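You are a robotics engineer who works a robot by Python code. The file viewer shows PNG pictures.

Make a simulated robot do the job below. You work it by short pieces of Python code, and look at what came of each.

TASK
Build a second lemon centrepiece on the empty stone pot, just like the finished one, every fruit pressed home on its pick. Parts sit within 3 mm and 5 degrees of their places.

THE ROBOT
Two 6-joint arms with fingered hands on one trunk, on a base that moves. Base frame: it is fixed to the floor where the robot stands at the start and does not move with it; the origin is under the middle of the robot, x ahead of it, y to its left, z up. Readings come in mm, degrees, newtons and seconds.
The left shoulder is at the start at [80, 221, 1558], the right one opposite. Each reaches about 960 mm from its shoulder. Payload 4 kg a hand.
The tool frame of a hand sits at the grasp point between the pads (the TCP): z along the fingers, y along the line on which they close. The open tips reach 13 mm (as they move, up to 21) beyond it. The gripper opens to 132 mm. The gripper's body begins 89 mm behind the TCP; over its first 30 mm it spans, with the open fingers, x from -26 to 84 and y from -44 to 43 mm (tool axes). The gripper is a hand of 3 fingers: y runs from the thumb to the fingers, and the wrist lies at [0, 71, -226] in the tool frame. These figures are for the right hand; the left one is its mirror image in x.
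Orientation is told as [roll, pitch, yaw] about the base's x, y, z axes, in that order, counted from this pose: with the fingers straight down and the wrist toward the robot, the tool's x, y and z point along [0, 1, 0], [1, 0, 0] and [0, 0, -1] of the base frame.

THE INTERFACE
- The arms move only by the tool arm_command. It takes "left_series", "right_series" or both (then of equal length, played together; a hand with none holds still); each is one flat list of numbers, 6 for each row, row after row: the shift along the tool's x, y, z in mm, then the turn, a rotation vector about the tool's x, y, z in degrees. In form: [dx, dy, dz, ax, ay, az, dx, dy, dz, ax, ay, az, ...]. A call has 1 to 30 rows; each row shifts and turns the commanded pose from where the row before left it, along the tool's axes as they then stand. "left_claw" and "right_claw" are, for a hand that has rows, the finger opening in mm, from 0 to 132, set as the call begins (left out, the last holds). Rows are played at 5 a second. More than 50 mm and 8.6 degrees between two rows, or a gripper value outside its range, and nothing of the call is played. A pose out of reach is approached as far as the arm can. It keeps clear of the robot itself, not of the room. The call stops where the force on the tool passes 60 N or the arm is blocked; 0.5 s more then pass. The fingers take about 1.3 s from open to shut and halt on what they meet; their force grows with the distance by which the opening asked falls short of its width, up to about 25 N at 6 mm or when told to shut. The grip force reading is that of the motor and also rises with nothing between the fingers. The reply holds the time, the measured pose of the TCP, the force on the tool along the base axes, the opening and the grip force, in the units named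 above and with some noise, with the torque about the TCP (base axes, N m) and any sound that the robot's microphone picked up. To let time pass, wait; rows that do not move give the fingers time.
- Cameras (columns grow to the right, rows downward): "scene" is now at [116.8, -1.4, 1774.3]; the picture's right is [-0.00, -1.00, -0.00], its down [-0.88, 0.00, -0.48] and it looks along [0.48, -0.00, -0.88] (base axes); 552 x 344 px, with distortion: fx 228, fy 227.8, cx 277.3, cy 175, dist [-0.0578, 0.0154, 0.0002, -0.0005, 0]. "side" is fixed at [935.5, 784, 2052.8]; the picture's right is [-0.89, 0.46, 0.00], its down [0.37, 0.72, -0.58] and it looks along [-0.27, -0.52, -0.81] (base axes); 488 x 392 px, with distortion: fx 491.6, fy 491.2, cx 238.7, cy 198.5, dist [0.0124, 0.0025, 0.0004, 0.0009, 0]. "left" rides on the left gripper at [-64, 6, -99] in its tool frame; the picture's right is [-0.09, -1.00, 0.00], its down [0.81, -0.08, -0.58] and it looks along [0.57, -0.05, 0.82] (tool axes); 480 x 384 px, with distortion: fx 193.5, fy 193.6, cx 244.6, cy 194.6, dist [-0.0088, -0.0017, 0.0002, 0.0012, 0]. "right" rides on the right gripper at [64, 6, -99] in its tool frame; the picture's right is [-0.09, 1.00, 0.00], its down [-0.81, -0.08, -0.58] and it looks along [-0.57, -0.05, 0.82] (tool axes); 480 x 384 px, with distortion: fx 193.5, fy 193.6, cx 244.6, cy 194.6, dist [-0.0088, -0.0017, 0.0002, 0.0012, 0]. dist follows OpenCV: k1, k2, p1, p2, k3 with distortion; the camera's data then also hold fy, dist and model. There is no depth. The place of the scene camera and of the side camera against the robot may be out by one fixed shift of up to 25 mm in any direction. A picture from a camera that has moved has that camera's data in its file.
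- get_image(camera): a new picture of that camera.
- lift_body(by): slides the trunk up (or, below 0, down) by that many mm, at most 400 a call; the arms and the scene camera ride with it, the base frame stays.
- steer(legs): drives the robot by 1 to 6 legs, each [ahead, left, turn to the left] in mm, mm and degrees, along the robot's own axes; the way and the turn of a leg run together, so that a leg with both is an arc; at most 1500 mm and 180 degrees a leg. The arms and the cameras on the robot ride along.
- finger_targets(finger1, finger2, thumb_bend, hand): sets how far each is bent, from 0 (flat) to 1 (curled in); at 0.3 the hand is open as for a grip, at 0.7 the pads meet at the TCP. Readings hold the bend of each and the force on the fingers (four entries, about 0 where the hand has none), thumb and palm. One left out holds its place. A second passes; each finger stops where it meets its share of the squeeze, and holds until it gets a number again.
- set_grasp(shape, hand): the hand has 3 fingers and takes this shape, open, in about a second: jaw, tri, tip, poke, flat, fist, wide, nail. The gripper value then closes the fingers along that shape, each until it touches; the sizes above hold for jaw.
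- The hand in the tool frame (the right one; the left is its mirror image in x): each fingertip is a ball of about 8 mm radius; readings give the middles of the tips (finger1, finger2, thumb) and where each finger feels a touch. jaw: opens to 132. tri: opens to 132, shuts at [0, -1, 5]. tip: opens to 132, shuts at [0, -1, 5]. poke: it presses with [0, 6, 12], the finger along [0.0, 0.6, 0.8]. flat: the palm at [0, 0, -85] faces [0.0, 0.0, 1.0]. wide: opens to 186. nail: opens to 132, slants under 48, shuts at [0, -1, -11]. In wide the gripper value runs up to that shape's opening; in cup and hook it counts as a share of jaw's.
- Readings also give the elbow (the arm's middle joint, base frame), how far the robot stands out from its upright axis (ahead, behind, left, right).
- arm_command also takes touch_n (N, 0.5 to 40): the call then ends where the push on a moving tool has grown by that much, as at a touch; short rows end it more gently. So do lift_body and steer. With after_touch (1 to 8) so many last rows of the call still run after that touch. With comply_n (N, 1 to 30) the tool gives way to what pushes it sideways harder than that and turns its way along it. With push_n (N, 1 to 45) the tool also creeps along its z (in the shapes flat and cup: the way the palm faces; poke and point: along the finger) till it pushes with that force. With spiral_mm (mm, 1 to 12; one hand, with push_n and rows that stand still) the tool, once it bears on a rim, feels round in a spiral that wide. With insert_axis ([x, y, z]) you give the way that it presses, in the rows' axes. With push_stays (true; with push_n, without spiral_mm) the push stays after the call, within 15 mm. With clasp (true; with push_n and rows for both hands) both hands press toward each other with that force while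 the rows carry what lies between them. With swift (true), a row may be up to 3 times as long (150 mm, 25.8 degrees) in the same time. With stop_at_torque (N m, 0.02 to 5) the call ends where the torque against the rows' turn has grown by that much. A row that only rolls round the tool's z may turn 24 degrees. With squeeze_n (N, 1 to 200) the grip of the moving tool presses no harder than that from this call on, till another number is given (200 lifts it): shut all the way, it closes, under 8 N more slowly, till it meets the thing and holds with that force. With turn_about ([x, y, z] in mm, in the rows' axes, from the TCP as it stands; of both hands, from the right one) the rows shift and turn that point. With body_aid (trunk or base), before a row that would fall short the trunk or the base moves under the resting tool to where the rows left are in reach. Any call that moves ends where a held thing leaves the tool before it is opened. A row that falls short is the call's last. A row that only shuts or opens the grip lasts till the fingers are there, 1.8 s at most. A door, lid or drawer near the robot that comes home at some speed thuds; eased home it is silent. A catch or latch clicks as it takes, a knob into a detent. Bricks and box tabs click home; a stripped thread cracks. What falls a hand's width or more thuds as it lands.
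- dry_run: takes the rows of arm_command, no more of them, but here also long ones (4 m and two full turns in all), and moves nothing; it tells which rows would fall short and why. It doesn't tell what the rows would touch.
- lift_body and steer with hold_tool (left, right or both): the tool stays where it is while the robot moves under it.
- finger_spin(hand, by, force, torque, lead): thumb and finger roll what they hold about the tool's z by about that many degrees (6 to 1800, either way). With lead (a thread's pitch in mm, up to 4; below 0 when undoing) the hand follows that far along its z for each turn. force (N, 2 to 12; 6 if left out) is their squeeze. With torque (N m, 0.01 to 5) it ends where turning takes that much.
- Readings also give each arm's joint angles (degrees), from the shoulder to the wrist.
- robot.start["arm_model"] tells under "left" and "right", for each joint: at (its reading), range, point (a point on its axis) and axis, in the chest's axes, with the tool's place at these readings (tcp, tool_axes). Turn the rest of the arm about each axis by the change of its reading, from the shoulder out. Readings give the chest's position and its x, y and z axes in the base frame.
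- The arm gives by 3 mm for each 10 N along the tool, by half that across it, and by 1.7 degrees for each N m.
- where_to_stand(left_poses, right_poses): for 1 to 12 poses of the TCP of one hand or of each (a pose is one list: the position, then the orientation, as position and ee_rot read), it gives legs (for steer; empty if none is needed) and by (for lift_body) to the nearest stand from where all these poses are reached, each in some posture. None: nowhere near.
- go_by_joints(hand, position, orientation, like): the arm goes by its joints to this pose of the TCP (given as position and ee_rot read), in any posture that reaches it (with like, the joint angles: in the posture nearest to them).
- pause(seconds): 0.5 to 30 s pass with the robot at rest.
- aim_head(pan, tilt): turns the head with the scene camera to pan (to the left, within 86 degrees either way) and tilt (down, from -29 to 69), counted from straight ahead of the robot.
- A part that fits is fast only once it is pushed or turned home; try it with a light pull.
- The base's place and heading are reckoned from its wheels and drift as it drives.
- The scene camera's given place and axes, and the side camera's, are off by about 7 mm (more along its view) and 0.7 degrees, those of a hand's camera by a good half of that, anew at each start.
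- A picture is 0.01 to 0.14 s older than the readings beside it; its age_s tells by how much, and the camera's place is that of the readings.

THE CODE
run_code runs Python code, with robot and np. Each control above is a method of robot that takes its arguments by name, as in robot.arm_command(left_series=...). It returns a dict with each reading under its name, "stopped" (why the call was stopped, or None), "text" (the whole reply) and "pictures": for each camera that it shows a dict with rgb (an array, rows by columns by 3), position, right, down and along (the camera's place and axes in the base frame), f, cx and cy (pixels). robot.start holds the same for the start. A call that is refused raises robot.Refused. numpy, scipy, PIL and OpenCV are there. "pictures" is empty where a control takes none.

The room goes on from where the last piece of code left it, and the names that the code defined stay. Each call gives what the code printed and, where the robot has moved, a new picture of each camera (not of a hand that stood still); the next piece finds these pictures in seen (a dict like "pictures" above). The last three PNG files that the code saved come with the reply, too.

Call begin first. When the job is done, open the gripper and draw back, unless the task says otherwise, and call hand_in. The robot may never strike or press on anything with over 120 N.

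Request:
begin()

```text
The code runs in /workdir/runs/start0.
clock: 0.0
left_position: [568.5, 398.3, 944.0]
left_ee_rot: [0.0, 0.0, 0.0]
left_contact_force: [0.6, 0.5, -0.8]
left_ft_torque: [-0.01, 0.0, 0.0]
left_opening: 132.1
left_grip_force: 0.2
left_shape: jaw
left_bend: [0.3, 0.3, 0.3]
left_finger forces: [0.0, 0.1, 0.0, 0.0, 0.0, 0.0]
left_fingertips: [[-12.1, 74.3, 5.3], [11.8, 74.1, 4.8], [-0.5, -75.2, 4.2]]
left_joint angles: [17.7, 37.6, 0.0, 39.4, -12.5, -115.0, -19.1]
left_elbow: [327.5, 301.9, 1285.4]
right_position: [444.7, -630.6, 941.2]
right_ee_rot: [0.1, 0.1, 0.0]
right_contact_force: [0.5, -0.1, -0.2]
right_ft_torque: [0.0, 0.02, -0.01]
right_opening: 131.8
right_grip_force: 0.0
right_shape: jaw
right_bend: [0.3, 0.3, 0.3]
right_finger forces: [0.0, 0.0, 0.0, 0.1, 0.0, 0.1]
right_fingertips: [[11.8, 73.5, 5.4], [-12.0, 74.3, 4.8], [0.7, -75.5, 4.3]]
right_joint angles: [43.5, 41.9, 0.0, 31.2, -26.9, -102.9, -42.4]
right_elbow: [280.2, -412.3, 1303.1]
trunk travel left (down, up): [-811.0, 29.0]
robot x, y, heading: [1.0, -3.1, -0.0]
stands out: [702.0, 290.0, 447.0, 686.0]
chest position: [4.3, -0.2, 1559.0]
chest axes: [[1.0, 0.0, -0.0031], [0.0, 1.0, 0.0007], [0.0031, -0.0007, 1.0]]
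head pan, tilt: [-0.1, 61.2]
at 0 s; pictures: scene, right, left, side
```

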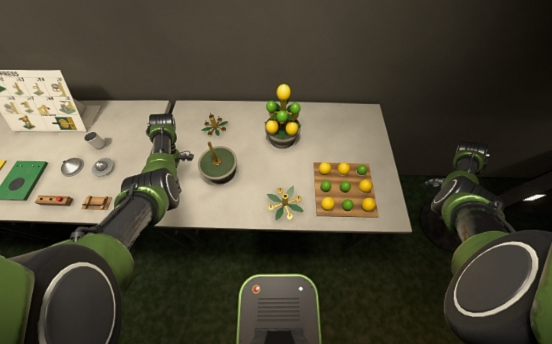

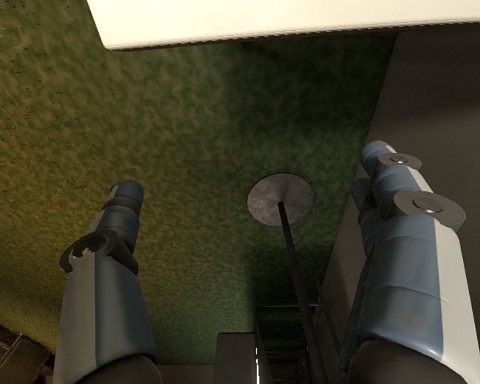

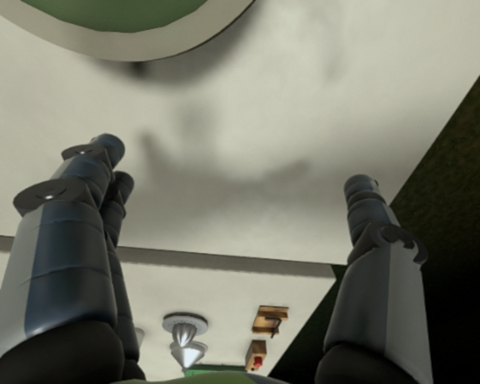

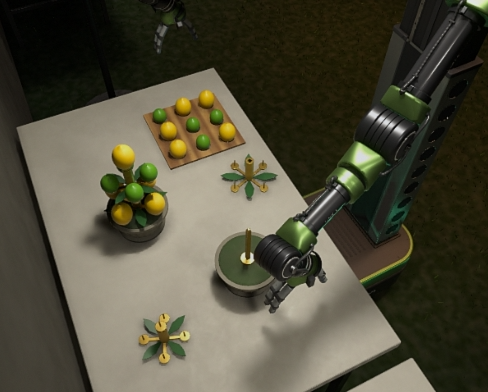

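```python
from PIL import Image
import cv2, json
def up(img, box, s, name):
    x0,y0,x1,y1=box
    im=Image.fromarray(np.asarray(img)).crop(box).resize((int((x1-x0)*s),int((y1-y0)*s)),Image.BICUBIC)
    im.save(name)
P=robot.start['pictures']
for k,v in P.items():
    print(k,{a:(b if a!='rgb' else b.shape) for a,b in v.items()})
print([k for k in robot.start])
up(P['scene']['rgb'],(180,70,400,240),5,'a.png')
up(P['side']['rgb'],(80,70,320,380),4,'b.png')
print(robot.start['arm_model'])
```

```text
scene {'position': array([ 1.1680e+02, -1.4000e+00,  1.7743e+03]), 'right': array([-2.4e-03, -1.0e+00, -7.0e-04]), 'down': array([-0.8777,  0.0024, -0.4793]), 'along': array([ 4.793e-01, -6.000e-04, -8.777e-01]), 'f': 228.0, 'cx': 277.3, 'cy': 175.0, 'fy': 227.8, 'dist': array([-0.0578,  0.0154,  0.0002, -0.0005,  0.    ]), 'model': 'radial', 'age_s': 0.045, 'rgb': (344, 552, 3)}
right {'position': array([ 451. , -565.4, 1041.5]), 'right': array([ 9.955e-01, -9.410e-02, -9.000e-04]), 'down': array([-0.0765, -0.8145,  0.5751]), 'along': array([-0.0548, -0.5724, -0.8181]), 'f': 193.5, 'cx': 244.6, 'cy': 194.6, 'fy': 193.6, 'dist': array([-0.0088, -0.0017,  0.0002,  0.0012,  0.    ]), 'model': 'radial', 'age_s': 0.033, 'rgb': (384, 480, 3)}
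left {'position': array([ 573.7,  334.2, 1044. ]), 'right': array([-0.9957, -0.0923,  0.0015]), 'down': array([-0.0746,  0.8141,  0.5758]), 'along': array([-0.0544,  0.5733, -0.8176]), 'f': 193.5, 'cx': 244.6, 'cy': 194.6, 'fy': 193.6, 'dist': array([-0.0088, -0.0017,  0.0002,  0.0012,  0.    ]), 'model': 'radial', 'age_s': 0.035, 'rgb': (384, 480, 3)}
side {'position': array([ 935.5,  784. , 2052.8]), 'right': array([-0.8885,  0.4589,  0.    ]), 'down': array([ 0.3723,  0.721 , -0.5844]), 'along': array([-0.2682, -0.5193, -0.8115]), 'f': 491.6, 'cx': 238.7, 'cy': 198.5, 'fy': 491.2, 'dist': array([0.0124, 0.0025, 0.0004, 0.0009, 0.    ]), 'model': 'radial', 'age_s': 0.068, 'rgb': (392, 488, 3)}
['stopped', 'text', 'clock', 'left_position', 'left_ee_rot', 'left_contact_force', 'left_ft_torque', 'left_opening', 'left_grip_force', 'left_shape', 'left_bend', 'left_finger forces', 'left_fingertips', 'left_joint angles', 'left_elbow', 'right_position', 'right_ee_rot', 'right_contact_force', 'right_ft_torque', 'right_opening', 'right_grip_force', 'right_shape', 'right_bend', 'right_finger forces', 'right_fingertips', 'right_joint angles', 'right_elbow', 'trunk travel left (down, up)', 'robot x, y, heading', 'stands out', 'chest position', 'chest axes', 'head pan, tilt', 'pictures', 'arm_model']
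{'left': {'at': [17.75, 37.6, 0.0, 39.42, -12.46, -115.02, -19.13], 'range': [[-107.0, 107.0], [-66.0, 124.0], [0.0, 0.0], [2.0, 147.0], [-164.0, 164.0], [-115.0, 115.0], [-172.0, 172.0]], 'point': [[74.9, 221.9, 103.8], [75.2, 221.9, 0.2], [140.8, 242.7, -88.7], [322.6, 300.6, -273.0], [416.2, 330.5, -334.3], [632.2, 399.5, -385.9], [587.5, 399.5, -439.8]], 'axis': [[-0.0031, 0.0007, 1.0], [0.3048, -0.9524, 0.0016], [0.0, 0.0, 0.0], [0.3048, -0.9524, 0.0016], [-0.9288, -0.2969, 0.222], [0.2521, -0.9449, -0.2088], [0.639, 0.0005, 0.7692]], 'slides': [False, False, False, False, False, False, False], 'tcp': [562.6, 399.4, -611.9], 'tool_axes': [[-0.0001, 1.0, -0.0005], [1.0, 0.0001, 0.005], [0.005, -0.0005, -1.0]]}, 'right': {'at': [43.46, 41.91, 0.0, 31.2, -26.87, -102.87, -42.44], 'range': [[-107.0, 107.0], [-66.0, 124.0], [0.0, 0.0], [2.0, 147.0], [-164.0, 164.0], [-115.0, 115.0], [-172.0, 172.0]], 'point': [[74.9, -219.7, 104.1], [75.2, -219.8, 0.5], [130.0, -271.5, -83.0], [278.3, -411.7, -252.4], [346.5, -476.2, -320.3], [508.3, -629.3, -387.3], [463.5, -629.3, -441.1]], 'axis': [[0.0031, -0.0007, -1.0], [-0.6878, -0.7259, -0.0016], [0.0, 0.0, 0.0], [-0.6878, -0.7259, -0.0016], [0.6955, -0.6584, -0.2879], [-0.5196, -0.7375, 0.4314], [-0.6388, 0.0, -0.7693]], 'slides': [False, False, False, False, False, False, False], 'tcp': [438.7, -629.3, -613.2], 'tool_axes': [[0.0005, 1.0, -0.0004], [1.0, -0.0005, 0.0052], [0.0052, -0.0004, -1.0]]}}
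at 0 s; pictures: a.png, b.png
```

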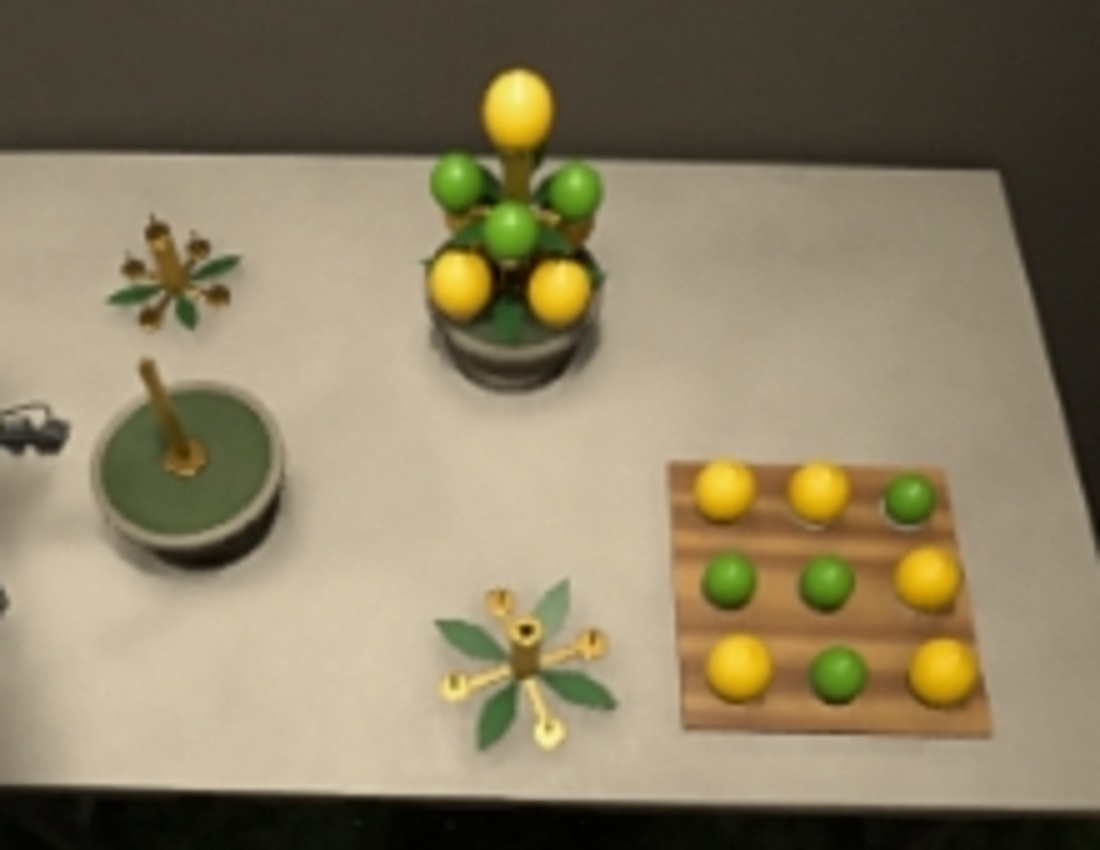

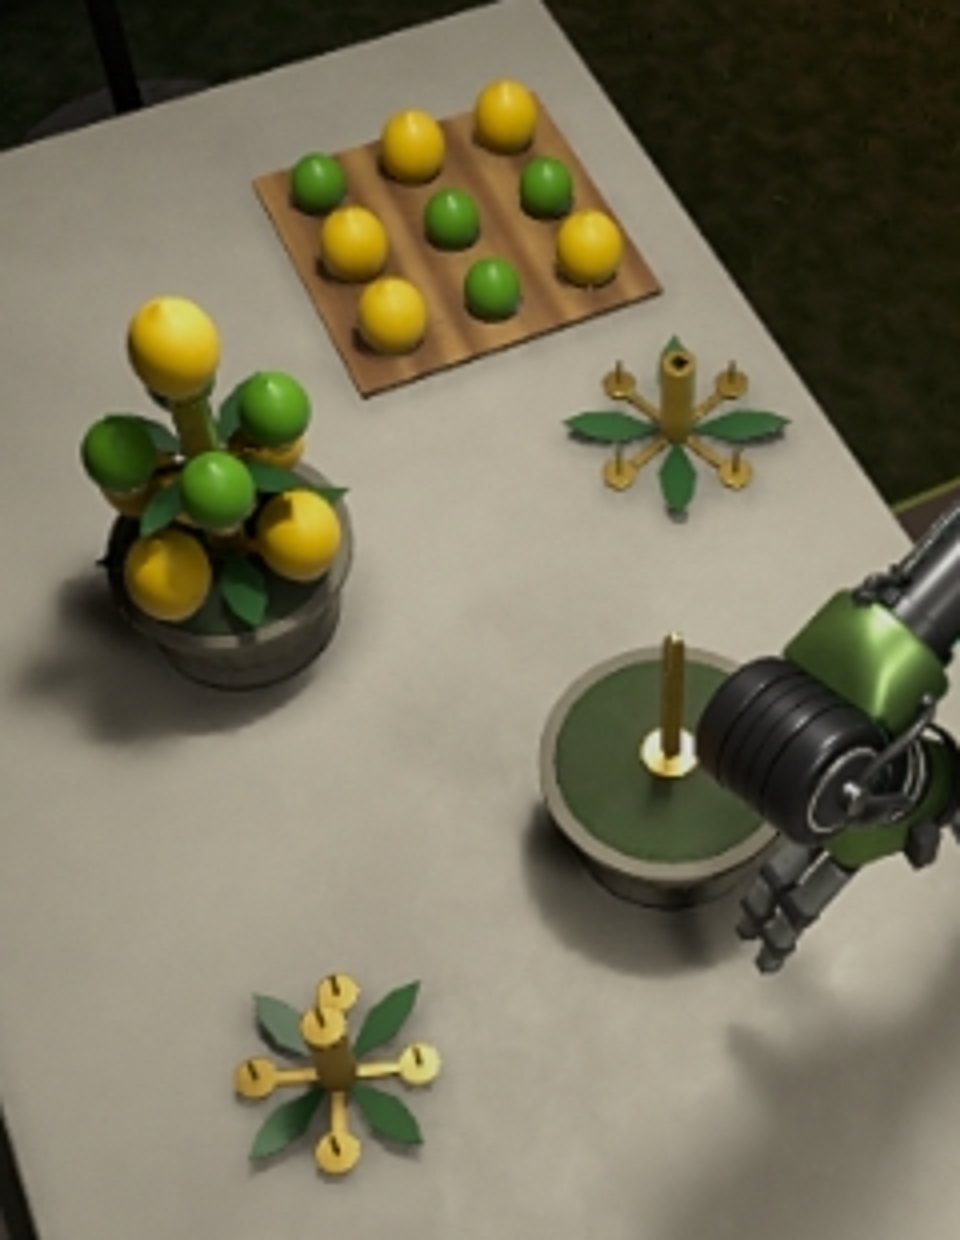

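```python
from scipy.spatial.transform import Rotation as Rot
from scipy.optimize import least_squares
np.set_printoptions(precision=2,suppress=True,linewidth=160)
R0=np.array([[0,1,0],[1,0,0],[0,0,-1.]]).T
def rpy2R(r): return Rot.from_euler('xyz',r,degrees=True).as_matrix()@R0
def R2rpy(R): return Rot.from_matrix(R@R0.T).as_euler('xyz',degrees=True)
def K(c): return np.array([[c['f'],0,c['cx']],[0,c.get('fy',c['f']),c['cy']],[0,0,1.]])
def Rc(c):
    M=np.array([c['right'],c['down'],c['along']],float).T
    u,s,vt=np.linalg.svd(M); return u@vt
def ray(c,uv):
    p=cv2.undistortPoints(np.array([[uv]],float),K(c),np.array(c['dist'],float))[0,0]
    d=Rc(c)@np.array([p[0],p[1],1.]); return np.array(c['position'],float),d/np.linalg.norm(d)
def proj(c,X):
    X=np.atleast_2d(np.array(X,float)); Xc=(X-c['position'])@Rc(c)
    return cv2.projectPoints(Xc,np.zeros(3),np.zeros(3),K(c),np.array(c['dist'],float))[0][:,0]
def onz(c,uv,z):
    o,d=ray(c,uv); return o+d*(z-o[2])/d[2]
def tri(obs):
    A=np.zeros((3,3));b=np.zeros(3);rs=[]
    for c,uv in obs:
        o,d=ray(c,uv);M=np.eye(3)-np.outer(d,d);A+=M;b+=M@o;rs.append((o,M))
    X=np.linalg.solve(A,b)
    return X,np.array([np.linalg.norm(M@(X-o)) for o,M in rs])
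S0=P['scene'];D0=P['side']
a=lambda x,y:(180+x/5-.4,70+y/5-.4)
b=lambda x,y:(80+x/4-.375,70+y/4-.375)
pts={'post top':(a(146,364),b(673,637)),'post base':(a(185,458),b(669,752)),
'low top':(a(526,630),b(679,360)),'up top':(a(158,238),b(322,1025)),
'toplemon':(a(518,110),b(173,347)),'tray c1':(a(669,462),b(364,397)),'tray c2':(a(683,729),b(661,291)),'tray c3':(a(944,469),b(253,184)),
'lem a':(a(724,490),b(392,315)),'lem b':(a(739,667),b(589,247)),'lem c':(a(943,672),b(505,117)),'lime':(a(827,582),b(452,219)),
'table corner':(a(998,171),(17,127)),'table corner2':((411,232),(214,68))}
for k,(p,q) in pts.items(): print(k,*tri([(S0,p),(D0,q)]))
```

```text
post top [ 635.41  253.87 1085.29] [2.27 2.27]
post base [636.35 255.4  951.15] [2.7 2.7]
low top [476.89 -32.49 947.51] [1.65 1.65]
up top [898.83 318.04 939.89] [3.65 3.65]
toplemon [ 827.88  -26.82 1155.18] [1.46 1.46]
tray c1 [ 679.95 -171.01  869.19] [0.01 0.01]
tray c2 [ 422.01 -164.09  866.23] [1.37 1.37]
tray c3 [ 673.12 -430.89  867.2 ] [0.22 0.22]
lem a [ 634.05 -213.83  896.92] [1.15 1.15]
lem b [ 464.59 -209.09  896.32] [0.87 0.87]
lem c [ 459.72 -379.74  893.69] [0.54 0.54]
lime [ 546.66 -296.56  887.13] [0.85 0.85]
table corner [1062.41 -570.87  868.09] [0.2 0.2]
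table corner2 [ 348.81 -550.74  858.63] [0.36 0.36]
at 0 s; pictures: none, as the robot has not moved
```

```python
ST=dict(robot.start)
def upd(r):
    global ST
    for k,v in r.items():
        if k not in('pictures','text','stopped'): ST[k]=v
    ST['last']=r
    return r
def pose(h): return np.array(ST[h+'_position'],float),rpy2R(ST[h+'_ee_rot'])
def rows_to(p0,Ra,p1,Rb,step=40,ang=7.5,n=None):
    rv=Rot.from_matrix(Ra.T@Rb).as_rotvec()
    if n is None: n=max(1,int(np.ceil(max(np.linalg.norm(p1-p0)/step,np.degrees(np.linalg.norm(rv))/ang))))
    out=[];R=Ra.copy();dR=Rot.from_rotvec(rv/n).as_matrix()
    for i in range(n):
        out.append(list(R.T@(p1-p0)/n)+list(np.degrees(rv/n)));R=R@dR
    return out
flat=lambda rows:[float(x) for r in rows for x in r]
def asR(R): 
    R=np.array(R,float); return rpy2R(R) if R.shape==(3,) else R
def stat(h):
    print(h,'t',ST['clock'],'p',ST[h+'_position'],'r',ST[h+'_ee_rot'],'F',ST[h+'_contact_force'],'T',ST[h+'_ft_torque'],'open',ST[h+'_opening'],'g',ST[h+'_grip_force'],'q',ST[h+'_joint angles'],'stop',ST['last'].get('stopped') if 'last' in ST else None)
def path_rows(h,wps,step=40,ang=7.5):
    p,R=pose(h);rows=[]
    for q,Rq in wps:
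        q=np.array(q,float);Rq=R if Rq is None else asR(Rq)
        rows+=rows_to(p,R,q,Rq,step,ang);p,R=q,Rq
    return rows
def dry(h,wps):
    r=robot.dry_run(**{h+'_series':flat(path_rows(h,wps,120,20))}); return r['text']
def go(h,wps,step=40,ang=7.5,claw=None,quiet=False,**kw):
    rows=path_rows(h,wps,step,ang)
    for i in range(0,len(rows),30):
        a_={h+'_series':flat(rows[i:i+30])}
        if claw is not None:a_[h+'_claw']=claw
        r=upd(robot.arm_command(**a_,**kw))
        if r['stopped']: break
    if not quiet or r['stopped']: stat(h)
    return r
AM=robot.start['arm_model']
def chest(): return np.array(ST['chest position'],float),np.array(ST['chest axes'],float).T
def fk(h,q,pts=False):
    m=AM[h];R=np.eye(3);t=np.zeros(3);PP=[]
    for i in range(7):
        ax=np.array(m['axis'][i]);pt=np.array(m['point'][i])
        PP.append(R@pt+t)
        if np.linalg.norm(ax)<.5: continue
        Ri=Rot.from_rotvec(ax/np.linalg.norm(ax)*np.radians(q[i]-m['at'][i])).as_matrix()
        t=R@(pt-Ri@pt)+t;R=R@Ri
    cp,cR=chest()
    p=cR@(R@np.array(m['tcp'])+t)+cp;Rt=cR@R@np.array(m['tool_axes']).T
    if pts: return p,Rt,np.array([cR@x+cp for x in PP])
    return p,Rt
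def ik(h,p,R,q0=None,dz=0,dxy=(0,0)):
    R=asR(R);p=np.array(p,float)-[dxy[0],dxy[1],dz]
    m=AM[h];idx=[0,1,3,4,5,6];rg=np.array(m['range'])[idx]
    q0=np.array(ST[h+'_joint angles'] if q0 is None else q0,float)
    def f(x):
        q=np.zeros(7);q[idx]=x;pp,RR=fk(h,q)
        return np.r_[pp-p,Rot.from_matrix(R.T@RR).as_rotvec()*300]
    s=least_squares(f,np.clip(q0[idx],rg[:,0]+.1,rg[:,1]-.1),bounds=(rg[:,0],rg[:,1]),max_nfev=60)
    q=np.zeros(7);q[idx]=s.x
    return q,np.linalg.norm(s.fun)
for h in('left','right'): print(fk(h,ST[h+'_joint angles']))
for h,p in (('left',[636,255,1120]),('left',[636,255,1000]),('right',[636,255,1120]),('left',[477,-32,930]),('right',[477,-32,930]),('left',[899,318,930]),('right',[550,-300,895]),('left',[550,-300,895])):
    for yaw in(-180,-135,-90,-45,0,45,90,135):
        best=min((ik(h,p,[0,0,yaw],q0) for q0 in ([10,30,0,50,0,-90,0],[10,30,0,50,0,-40,150],[10,30,0,50,0,-40,-150])),key=lambda t:round(t[1]))
        print(h,p,yaw,best[0].round(),round(best[1],1))
```

```text
(array([565.07, 399.4 , 945.54]), array([[ 0.,  1.,  0.],
       [ 1., -0.,  0.],
       [ 0.,  0., -1.]]))
(array([ 440.57, -629.33,  943.96]), array([[ 0.,  1.,  0.],
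       [ 1., -0., -0.],
       [-0.,  0., -1.]]))
left [636, 255, 1120] -180 [  5.  20.   0.  97.   6. -77. 172.] 19.6
left [636, 255, 1120] -135 [  -2.   23.    0.   93.  -28.  -87. -139.] 0.0
left [636, 255, 1120] -90 [  -4.   31.    0.   80.  -43. -109. -101.] 0.0
left [636, 255, 1120] -45 [  -1.   62.    0.   18.  -29. -115.  -48.] 60.7
left [636, 255, 1120] 0 [   3.   70.    0.    2.   -2. -115.   -3.] 45.1
left [636, 255, 1120] 45 [   8.   70.    0.    2.   24. -111.   38.] 54.9
left [636, 255, 1120] 90 [  11.   32.    0.   78.   43. -112.   96.] 0.0
left [636, 255, 1120] 135 [  9.  24.   0.  91.  31. -90. 133.] 0.0
left [636, 255, 1000] -180 [  5.  16.   0.  82.   6. -59. 172.] 11.8
left [636, 255, 1000] -135 [  -2.   20.    0.   78.  -30.  -70. -130.] 0.0
left [636, 255, 1000] -90 [ -4.  29.   0.  64. -40. -94. -89.] 0.0
left [636, 255, 1000] -45 [  -2.   40.    0.   45.  -29. -113.  -48.] 0.0
left [636, 255, 1000] 0 [   3.   51.    0.   24.   -2. -115.   -3.] 4.7
left [636, 255, 1000] 45 [   8.   42.    0.   42.   25. -115.   41.] 0.0
left [636, 255, 1000] 90 [ 11.  31.   0.  61.  40. -98.  83.] 0.0
left [636, 255, 1000] 135 [  9.  21.   0.  76.  33. -74. 123.] 0.0
right [636, 255, 1120] -180 [ -44.   58.    0.   30.  -31.  -61. -127.] 0.0
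right [636, 255, 1120] -135 [-40.  52.   0.  43.   5. -55. 172.] 6.7
right [636, 255, 1120] -90 [-36.  64.   0.  18.  36. -61. 114.] 0.0
right [636, 255, 1120] -45 [ -35.   68.    0.   12. -141.   84. -106.] 39.4
right [636, 255, 1120] 0 [ -37.   69.    0.   12.   24. -104.   38.] 74.1
right [636, 255, 1120] 45 [ -41.   69.    0.   12.   -3. -111.   -4.] 85.8
right [636, 255, 1120] 90 [ -44.   69.    0.   12.  -28. -101.  -46.] 68.7
right [636, 255, 1120] 135 [-46.  68.   0.  12. -40. -79. -81.] 31.3
left [477, -32, 930] -180 [ -38.    5.    0.   86.  -27.  -60. -135.] 0.0
left [477, -32, 930] -135 [-41.  13.   0.  76. -40. -86. -92.] 0.0
left [477, -32, 930] -90 [ -39.   22.    0.   62.  -32. -109.  -55.] 0.0
left [477, -32, 930] -45 [ -34.   32.    0.   43.   -8. -115.  -12.] 19.7
left [477, -32, 930] 0 [ -29.   27.    0.   53.   20. -115.   32.] 9.3
left [477, -32, 930] 45 [ -24.   18.    0.   68.   38. -100.   72.] 0.0
left [477, -32, 930] 90 [-25.   9.   0.  81.  37. -74. 109.] 0.0
left [477, -32, 930] 135 [-30.   3.   0.  88.  12. -53. 161.] 0.0
right [477, -32, 930] -180 [ -30.   -1.    0.   92.  -22.  -58. -144.] 0.0
right [477, -32, 930] -135 [-22.  -1.   0.  93.  18. -55. 151.] 0.0
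right [477, -32, 930] -90 [-16.   5.   0.  86.  39. -80. 103.] 0.0
right [477, -32, 930] -45 [ -17.   14.    0.   74.   36. -106.   67.] 0.0
right [477, -32, 930] 0 [ -22.   23.    0.   57.   16. -115.   25.] 31.3
right [477, -32, 930] 45 [ -28.   25.    0.   53.  -12. -115.  -20.] 35.0
right [477, -32, 930] 90 [ -33.   15.    0.   73.  -35. -109.  -62.] 0.0
right [477, -32, 930] 135 [-34.   6.   0.  84. -39. -84. -98.] 0.0
left [899, 318, 930] -180 [  7.  54.   0.  12.  14. -18. 162.] 121.1
left [899, 318, 930] -135 [   4.   55.    0.   12.  -46.  -32. -106.] 131.2
left [899, 318, 930] -90 [  3.  56.   0.  12. -45. -58. -70.] 161.9
left [899, 318, 930] -45 [  4.  57.   0.  12. -29. -78. -40.] 194.2
left [899, 318, 930] 0 [  6.  58.   0.  12.  -4. -88.  -5.] 210.1
left [899, 318, 930] 45 [  9.  58.   0.  12.  22. -82.  30.] 201.2
left [899, 318, 930] 90 [ 11.  56.   0.  12.  41. -64.  61.] 172.3
left [899, 318, 930] 135 [ 10.  55.   0.  12.  48. -40.  94.] 139.0
right [550, -300, 895] -180 [ 11.   5.   0.  80.  10. -46. 164.] 0.0
right [550, -300, 895] -135 [ 17.  10.   0.  73.  38. -67. 108.] 0.0
right [550, -300, 895] -90 [ 18.  20.   0.  59.  38. -93.  70.] 0.0
right [550, -300, 895] -45 [  14.   30.    0.   44.   20. -108.   31.] 0.0
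right [550, -300, 895] 0 [   8.   33.    0.   39.   -6. -111.   -9.] 0.0
right [550, -300, 895] 45 [   3.   26.    0.   50.  -30. -104.  -48.] 0.0
right [550, -300, 895] 90 [  1.  16.   0.  66. -40. -83. -85.] 0.0
right [550, -300, 895] 135 [   4.    7.    0.   77.  -31.  -56. -128.] 0.0
left [550, -300, 895] -180 [-52.  49.   0.  12. 131.  40.  85.] 60.7
left [550, -300, 895] -135 [-53.  51.   0.  12. -42. -66. -63.] 94.5
left [550, -300, 895] -90 [-51.  53.   0.  12. -24. -84. -32.] 124.4
left [550, -300, 895] -45 [-48.  53.   0.  12.   2. -91.   2.] 135.1
left [550, -300, 895] 0 [-44.  53.   0.  12.  27. -82.  36.] 121.4
left [550, -300, 895] 45 [-43.  51.   0.  12.  44. -63.  67.] 89.9
left [550, -300, 895] 90 [-44.  49.   0.  12.  48. -36. 101.] 57.0
left [550, -300, 895] 135 [ -48.   49.    0.   12.   -7.  -18. -171.] 43.7
at 0 s; pictures: none, as the robot has not moved
```

```python
def RR(yaw,pitch=0,roll=0):
    return Rot.from_euler('x',roll,degrees=True).as_matrix()@Rot.from_euler('y',pitch,degrees=True).as_matrix()@Rot.from_euler('z',yaw,degrees=True).as_matrix()@R0
def chk(h,wps,verbose=True):
    p,R=pose(h);q=np.array(ST[h+'_joint angles']);worst=0
    for pq,Rq in wps:
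        pq=np.array(pq,float);Rq=R if Rq is None else asR(Rq)
        rv=Rot.from_matrix(R.T@Rq).as_rotvec();n=max(2,int(max(np.linalg.norm(pq-p)/60,np.linalg.norm(rv)/.3)))
        e=0
        for i in range(1,n+1):
            q,er=ik(h,p+(pq-p)*i/n,R@Rot.from_rotvec(rv*i/n).as_matrix(),q);e=max(e,er)
        if verbose: print(' ',pq,q.round(),'err',round(e,1))
        worst=max(worst,e);p,R=pq,Rq
    return worst
wl=[([568,430,1060],RR(0,-20)),([560,400,1170],RR(-45,-25)),([560,260,1170],RR(-100,-5))]
wr=[([450,-600,1060],RR(0,-25)),([450,-450,1100],RR(50,-20)),([460,-200,1080],RR(100,0))]
chk('left',wl);chk('right',wr)
print(dry('left',wl));print(dry('right',wr))
```

```text
[ 568.  430. 1060.] [  24.   22.    0.   81.   -9. -115.  -28.] err 47.0
  [ 560.  400. 1170.] [  17.   16.    0.  109.  -31. -115.  -73.] err 44.3
  [ 560.  260. 1170.] [  -4.   19.    0.  109.  -43. -111. -116.] err 11.6
  [ 450. -600. 1060.] [  48.   21.    0.   86.  -12. -115.  -53.] err 11.8
  [ 450. -450. 1100.] [  28.    4.    0.  116.  -32. -109.  -86.] err 0.0
  [ 460. -200. 1080.] [ -14.    3.    0.  114.  -44. -112. -105.] err 0.0
left hand would fall short: row 1, 2, 3, 4, 5, 6, 7, 8 (row 1: joint 5 at its end (1 is at the shoulder); short by 57.0 mm and 9.0 degrees; another posture of the arm reaches the last pose; with body_aid the robot looks for a place from which the rows are in reach)
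left fingertips at the last pose, as now bent (base frame): [[534.0, 189.0, 1163.0], [558.0, 185.0, 1165.0], [572.0, 334.0, 1167.0]]
right hand would fall short: row 2, 3 (row 2: joint 5 at its end (1 is at the shoulder); short by 43.0 mm and 8.0 degrees; another posture of the arm reaches the last pose; with body_aid the robot looks for a place from which the rows are in reach)
right fingertips at the last pose, as now bent (base frame): [[433.0, -128.0, 1076.0], [457.0, -124.0, 1076.0], [471.0, -272.0, 1077.0]]
at 0 s; pictures: scene, side
```

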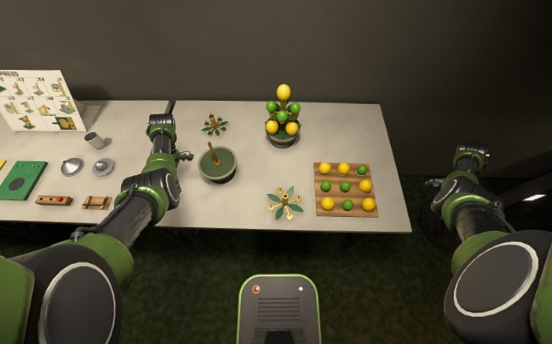

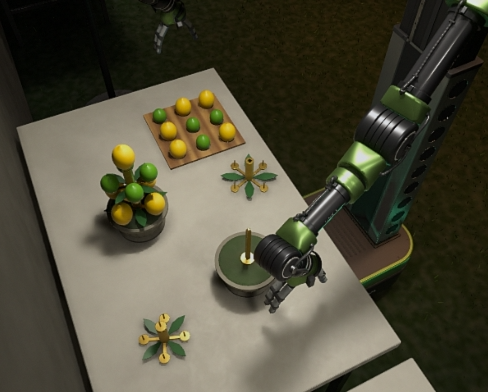

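```python
wl=[([560,440,990],RR(0,-25)),([560,440,1100],RR(0,-50)),([560,400,1190],RR(-60,-45)),([560,260,1170],RR(-100,-15))]
wr=[([450,-620,990],RR(0,-25)),([450,-600,1080],RR(10,-45)),([450,-450,1100],RR(60,-30)),([460,-200,1080],RR(100,-8))]
chk('left',wl);chk('right',wr)
print(dry('left',wl));print(dry('right',wr))
```

```text
[560. 440. 990.] [  26.   19.    0.   79.   -7. -111.  -28.] err 2.6
  [ 560.  440. 1100.] [  32.    8.    0.  107.    5. -106.  -30.] err 0.0
  [ 560.  400. 1190.] [ 19.   6.   0. 123. -25. -96. -75.] err 0.0
  [ 560.  260. 1170.] [  -4.   13.    0.  116.  -42. -104. -110.] err 0.0
  [ 450. -620.  990.] [  50.   23.    0.   73.  -12. -105.  -52.] err 0.0
  [ 450. -600. 1080.] [  55.   12.    0.   99.    1. -103.  -62.] err 0.0
  [ 450. -450. 1100.] [ 30.  -3.   0. 122. -25. -94. -89.] err 0.0
  [ 460. -200. 1080.] [ -15.   -2.    0.  118.  -44. -107.  -99.] err 0.0
left hand would fall short: row 1, 2 (row 1: joint 5 at its end (1 is at the shoulder); short by 27.0 mm and 10.0 degrees; another posture of the arm reaches the last pose; with body_aid the robot looks for a place from which the rows are in reach)
left fingertips at the last pose, as now bent (base frame): [[536.0, 189.0, 1159.0], [559.0, 185.0, 1165.0], [572.0, 334.0, 1170.0]]
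every row is in reach
right fingertips at the last pose, as now bent (base frame): [[434.0, -128.0, 1073.0], [458.0, -124.0, 1076.0], [472.0, -273.0, 1079.0]]
at 0 s; pictures: scene, side
```

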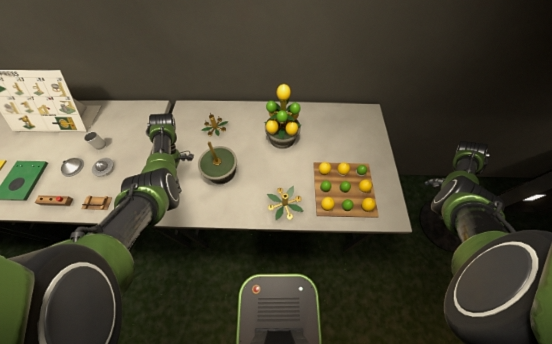

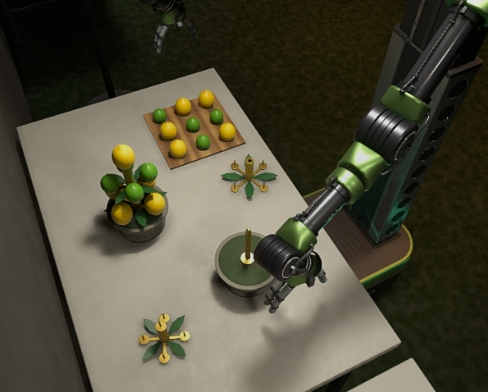

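```python
wl=[([568,420,965],RR(0,-30)),([560,440,1030],RR(0,-50)),([560,440,1110],RR(0,-60)),([560,400,1190],RR(-60,-45)),([560,260,1170],RR(-105,-15))]
chk('left',wl);t=dry('left',wl);print(t)
go('right',wr)
if 'every row' in t: go('left',wl)
print(ST['last']['text'])
```

```text
[568. 420. 965.] [  24.   15.    0.   79.   -4. -103.  -25.] err 0.0
  [ 560.  440. 1030.] [ 32.   5.   0.  98.   5. -94. -31.] err 0.0
  [ 560.  440. 1110.] [ 34.   3.   0. 110.  11. -96. -31.] err 0.0
  [ 560.  400. 1190.] [ 19.   6.   0. 123. -25. -96. -75.] err 0.0
  [ 560.  260. 1170.] [  -4.   12.    0.  117.  -41. -101. -114.] err 0.0
every row is in reach
left fingertips at the last pose, as now bent (base frame): [[530.0, 192.0, 1157.0], [553.0, 186.0, 1163.0], [578.0, 333.0, 1171.0]]
right t 5.5 p [459.2, -196.3, 1082.3] r [-7.9, 1.7, 99.9] F [-0.1, 0.0, -0.2] T [0.01, 0.01, -0.02] open 131.8 g 0.0 q [-15.8, -2.4, 0.0, 119.5, -44.8, -107.6, -99.3] stop None
left t 12.1 p [557.4, 259.7, 1172.0] r [14.6, 3.9, -104.3] F [0.9, -0.4, 0.5] T [0.02, 0.02, -0.02] open 132.1 g 0.1 q [-4.3, 11.5, 0.0, 117.8, -41.5, -101.4, -114.1] stop None
clock: 12.1
left_position: [557.4, 259.7, 1172.0]
left_ee_rot: [14.6, 3.9, -104.3]
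left_contact_force: [0.9, -0.4, 0.5]
left_ft_torque: [0.02, 0.02, -0.02]
left_opening: 132.1
left_grip_force: 0.1
left_shape: jaw
left_bend: [0.3, 0.3, 0.3]
left_finger forces: [0.0, 0.0, 0.0, 0.0, 0.0, 0.0]
left_fingertips: [[-12.1, 74.3, 5.3], [11.8, 74.1, 4.8], [-0.5, -75.2, 4.2]]
left_joint angles: [-4.3, 11.5, 0.0, 117.8, -41.5, -101.4, -114.1]
left_elbow: [190.8, 211.9, 1197.4]
right_position: [458.5, -196.4, 1082.1]
right_ee_rot: [-7.9, 1.7, 99.9]
right_contact_force: [-0.4, 0.0, 0.2]
right_ft_torque: [-0.03, 0.01, -0.02]
right_opening: 131.8
right_grip_force: 0.1
right_shape: jaw
right_bend: [0.3, 0.3, 0.3]
right_finger forces: [0.0, 0.0, 0.1, 0.0, 0.1, 0.0]
right_fingertips: [[11.8, 73.5, 5.4], [-12.0, 74.3, 4.8], [0.7, -75.5, 4.3]]
right_joint angles: [-15.8, -2.3, 0.0, 119.4, -44.8, -107.5, -99.3]
right_elbow: [101.8, -219.1, 1183.5]
left joints allow a turn about the tool's z of: [60.0, -20.0]
trunk travel left (down, up): [-811.0, 29.0]
robot x, y, heading: [1.0, -3.1, -0.0]
stands out: [591.0, 290.0, 346.0, 309.0]
chest position: [2.6, 0.6, 1557.1]
chest axes: [[1.0, 0.0, -0.002], [0.0, 1.0, -0.0001], [0.002, 0.0001, 1.0]]
head pan, tilt: [-0.1, 61.2]
at 12 s; pictures: scene, right, left, side
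```

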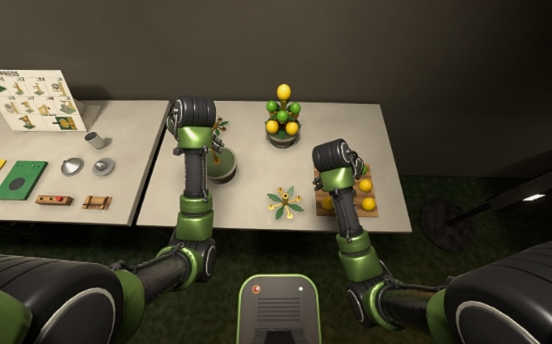

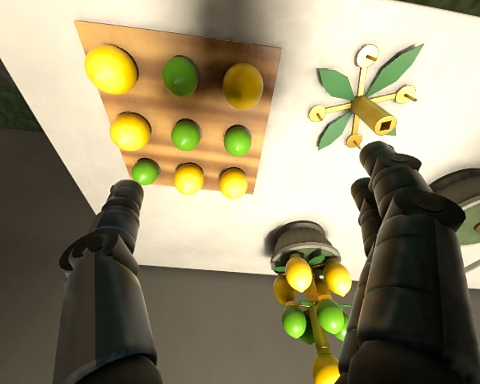

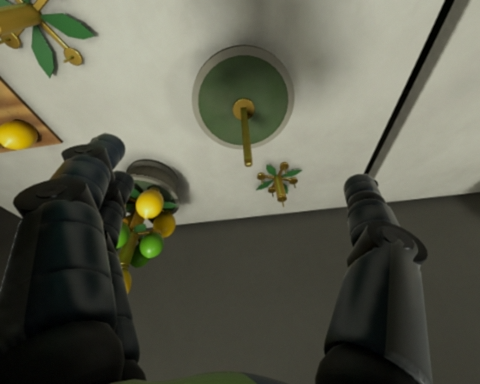

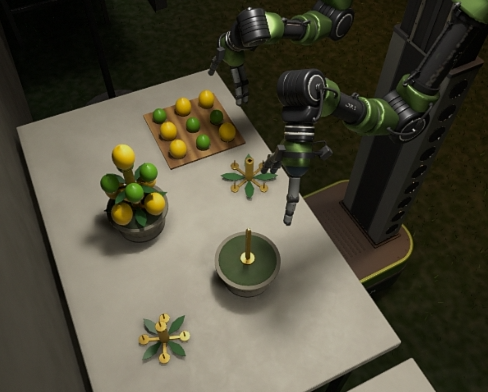

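```python
SH={}
def shot(cam,name=None):
    r=upd(robot.get_image(camera=cam));c=dict(r['pictures'][cam])
    if cam in('left','right'):
        c['tp'],c['tR']=pose(cam)
    c['cam']=cam
    if name: SH[name]=c
    return c
def settle(s=0.5): return upd(robot.pause(seconds=s))
def crop(c,X,half,s,name=None,marks=None):
    uv=proj(c,X)[0] if len(X)==3 else np.array(X,float)
    x0=int(round(uv[0]))-half;y0=int(round(uv[1]))-half
    im=Image.fromarray(c['rgb']).crop((x0,y0,x0+2*half,y0+2*half)).resize((2*half*s,2*half*s),Image.BICUBIC)
    im=np.array(im)
    for t in range(0,2*half):
        if (x0+t)%10==0:
            cv2.line(im,(int((t+.5)*s),0),(int((t+.5)*s),6),(255,0,255),1)
            if (x0+t)%20==0: cv2.putText(im,str(x0+t),(int((t+.5)*s)-12,18),0,.4,(255,0,255),1)
        if (y0+t)%10==0:
            cv2.line(im,(0,int((t+.5)*s)),(6,int((t+.5)*s)),(255,0,255),1)
            if (y0+t)%20==0: cv2.putText(im,str(y0+t),(8,int((t+.5)*s)+4),0,.4,(255,0,255),1)
    if marks is not None:
        for m in proj(c,marks):
            cv2.circle(im,(int((m[0]-x0+.5)*s),int((m[1]-y0+.5)*s)),2,(255,0,0),-1)
    if name: Image.fromarray(im).save(name); print(name,'origin',x0,y0,'scale',s)
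    return im
shot('right','r0');shot('left','l0')
print(ST['last']['text'])
wr=[([500,-32,1040],RR(100,0)),([520,-32,1000],RR(100,0))]
wl=[([660,258,1130],RR(-110,0))]
chk('right',wr);chk('left',wl);print(dry('right',wr));print(dry('left',wl))
```

```text
taken
  [ 500.  -32. 1040.] [ -32.   16.    0.   89.  -41. -115.  -83.] err 5.7
  [ 520.  -32. 1000.] [ -31.   19.    0.   79.  -40. -110.  -79.] err 0.0
  [ 660.  258. 1130.] [  -3.   32.    0.   81.  -38.  -97. -117.] err 0.0
right hand would fall short: row 2 (row 2: joint 5 at its end (1 is at the shoulder); short by 32.0 mm and 2.0 degrees; another posture of the arm reaches the last pose; with body_aid the robot looks for a place from which the rows are in reach)
right fingertips at the last pose, as now bent (base frame): [[495.0, 37.0, 995.0], [519.0, 41.0, 995.0], [533.0, -108.0, 996.0]]
every row is in reach
left fingertips at the last pose, as now bent (base frame): [[624.0, 192.0, 1124.0], [646.0, 183.0, 1124.0], [687.0, 327.0, 1125.0]]
at 12 s; pictures: scene, side
```

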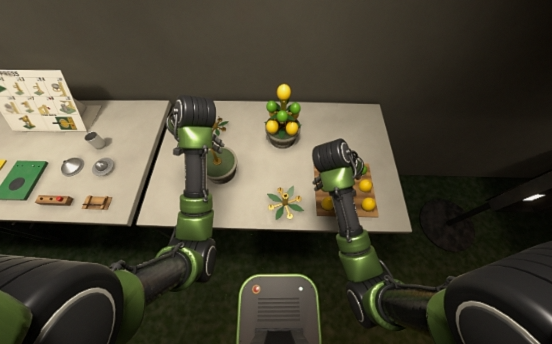

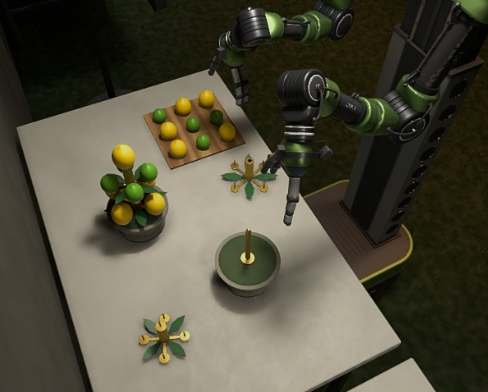

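```python
wr=[([500,-100,1060],RR(120,-5)),([515,-10,1000],RR(125,0))]
chk('right',wr);t=dry('right',wr);print(t)
if 'every row' in t: go('right',wr)
go('left',wl)
settle()
c=shot('right','r1');crop(c,[477,-32,890],110,4,'a.png')
c=shot('left','l1');crop(c,[636,255,1040],60,7,'b.png')
```

```text
[ 500. -100. 1060.] [ -26.    6.    0.  106.  -43. -100. -105.] err 0.0
  [ 515.  -10. 1000.] [-34.  15.   0.  85. -40. -97. -97.] err 0.0
every row is in reach
right fingertips at the last pose, as now bent (base frame): [[462.0, 42.0, 995.0], [482.0, 56.0, 995.0], [558.0, -73.0, 996.0]]
right t 13.9 p [513.9, -10.3, 1001.5] r [-0.1, -0.3, 124.7] F [0.9, -0.4, 0.7] T [-0.02, 0.0, 0.0] open 131.8 g 0.0 q [-34.4, 14.5, 0.0, 85.8, -40.3, -97.5, -96.8] stop None
left t 15.1 p [660.9, 258.6, 1130.1] r [0.0, -0.1, -110.2] F [0.5, 0.6, -0.1] T [-0.02, 0.0, 0.0] open 132.1 g 0.1 q [-3.0, 30.8, 0.0, 82.7, -38.2, -97.5, -117.8] stop None
a.png origin 133 -24 scale 4
b.png origin 172 52 scale 7
at 16 s; pictures: scene, right, left, side, a.png, b.png
```

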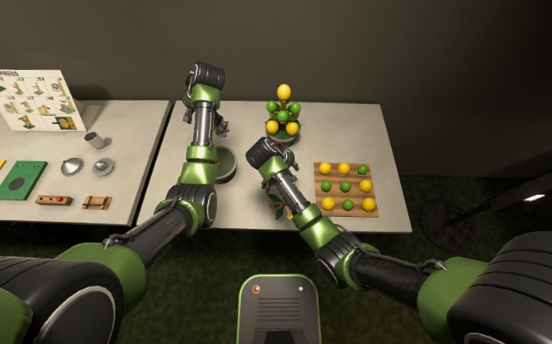

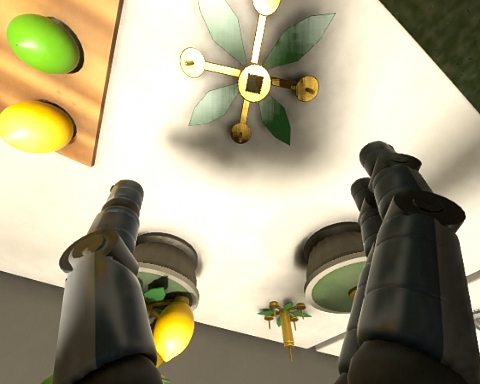

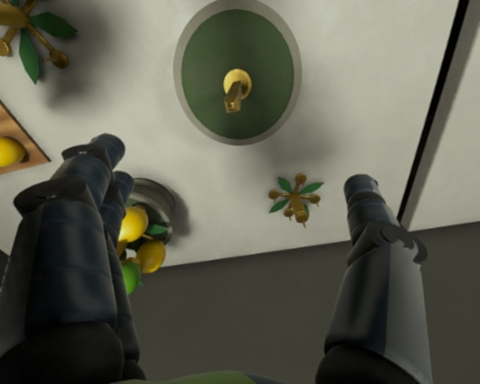

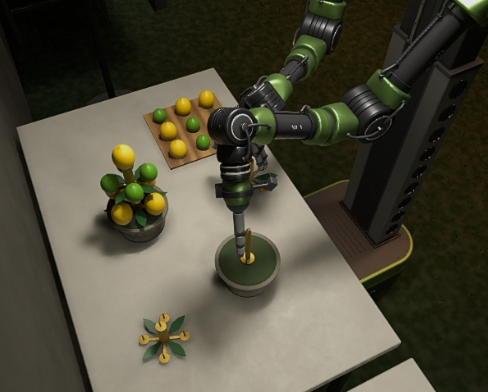

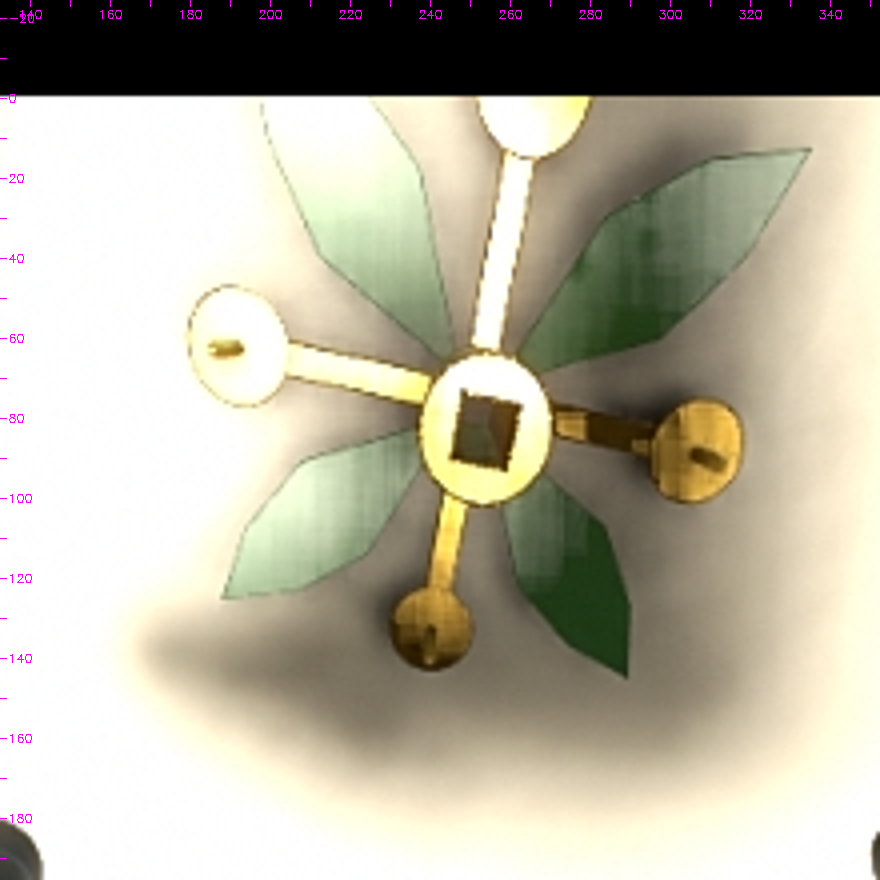

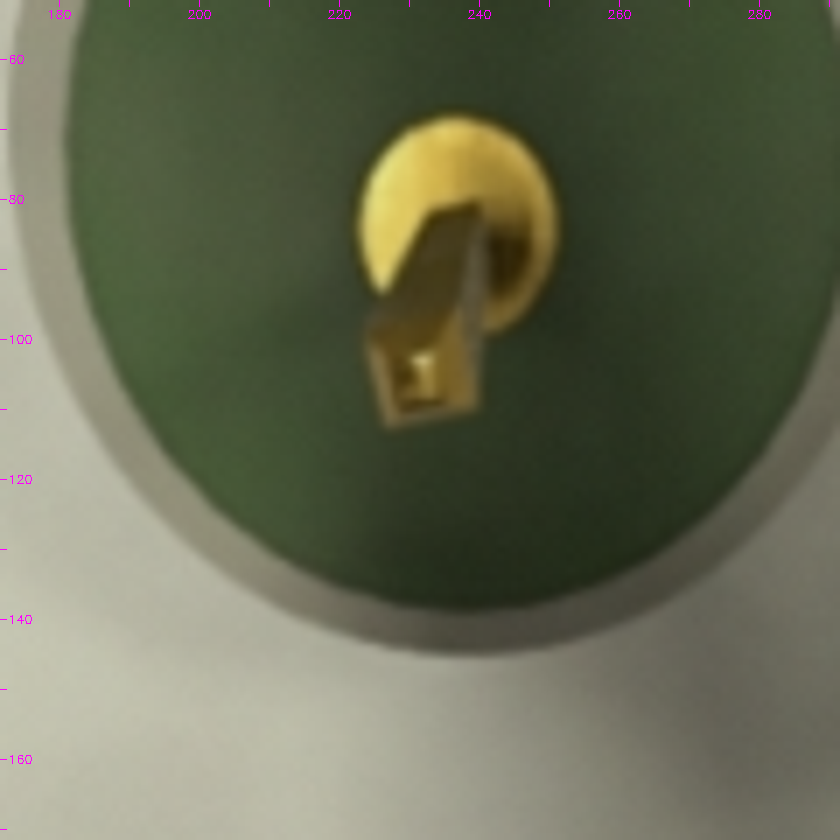

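```python
def gos(h,wps,**kw):
    t=dry(h,wps)
    if 'every row' not in t:
        print('NOT MOVED',t);chk(h,wps);return None
    return go(h,wps,**kw)
gos('right',[([470,-50,1000],RR(110,-25))]);settle();c=shot('right','r2');crop(c,[477,-32,890],110,4,'a.png')
gos('right',[([610,-30,1060],RR(100,-35))]);settle();c=shot('right','r3');crop(c,[828,-27,1040],120,4,'b.png')
```

```text
right t 17.0 p [471.4, -51.8, 1000.1] r [-23.7, 8.3, 108.7] F [0.5, -0.1, -0.1] T [0.01, -0.01, 0.01] open 131.8 g 0.0 q [-40.9, -3.5, 0.0, 102.1, -53.4, -94.7, -67.2] stop None
a.png origin 166 -14 scale 4
right t 19.0 p [610.8, -32.4, 1058.0] r [-34.5, 5.9, 98.1] F [-0.6, 0.6, 0.6] T [0.0, -0.01, 0.0] open 131.8 g 0.0 q [-33.7, 13.4, 0.0, 88.7, -55.4, -91.8, -60.3] stop None
b.png origin 119 106 scale 4
at 19 s; pictures: scene, right, side, a.png, b.png
```

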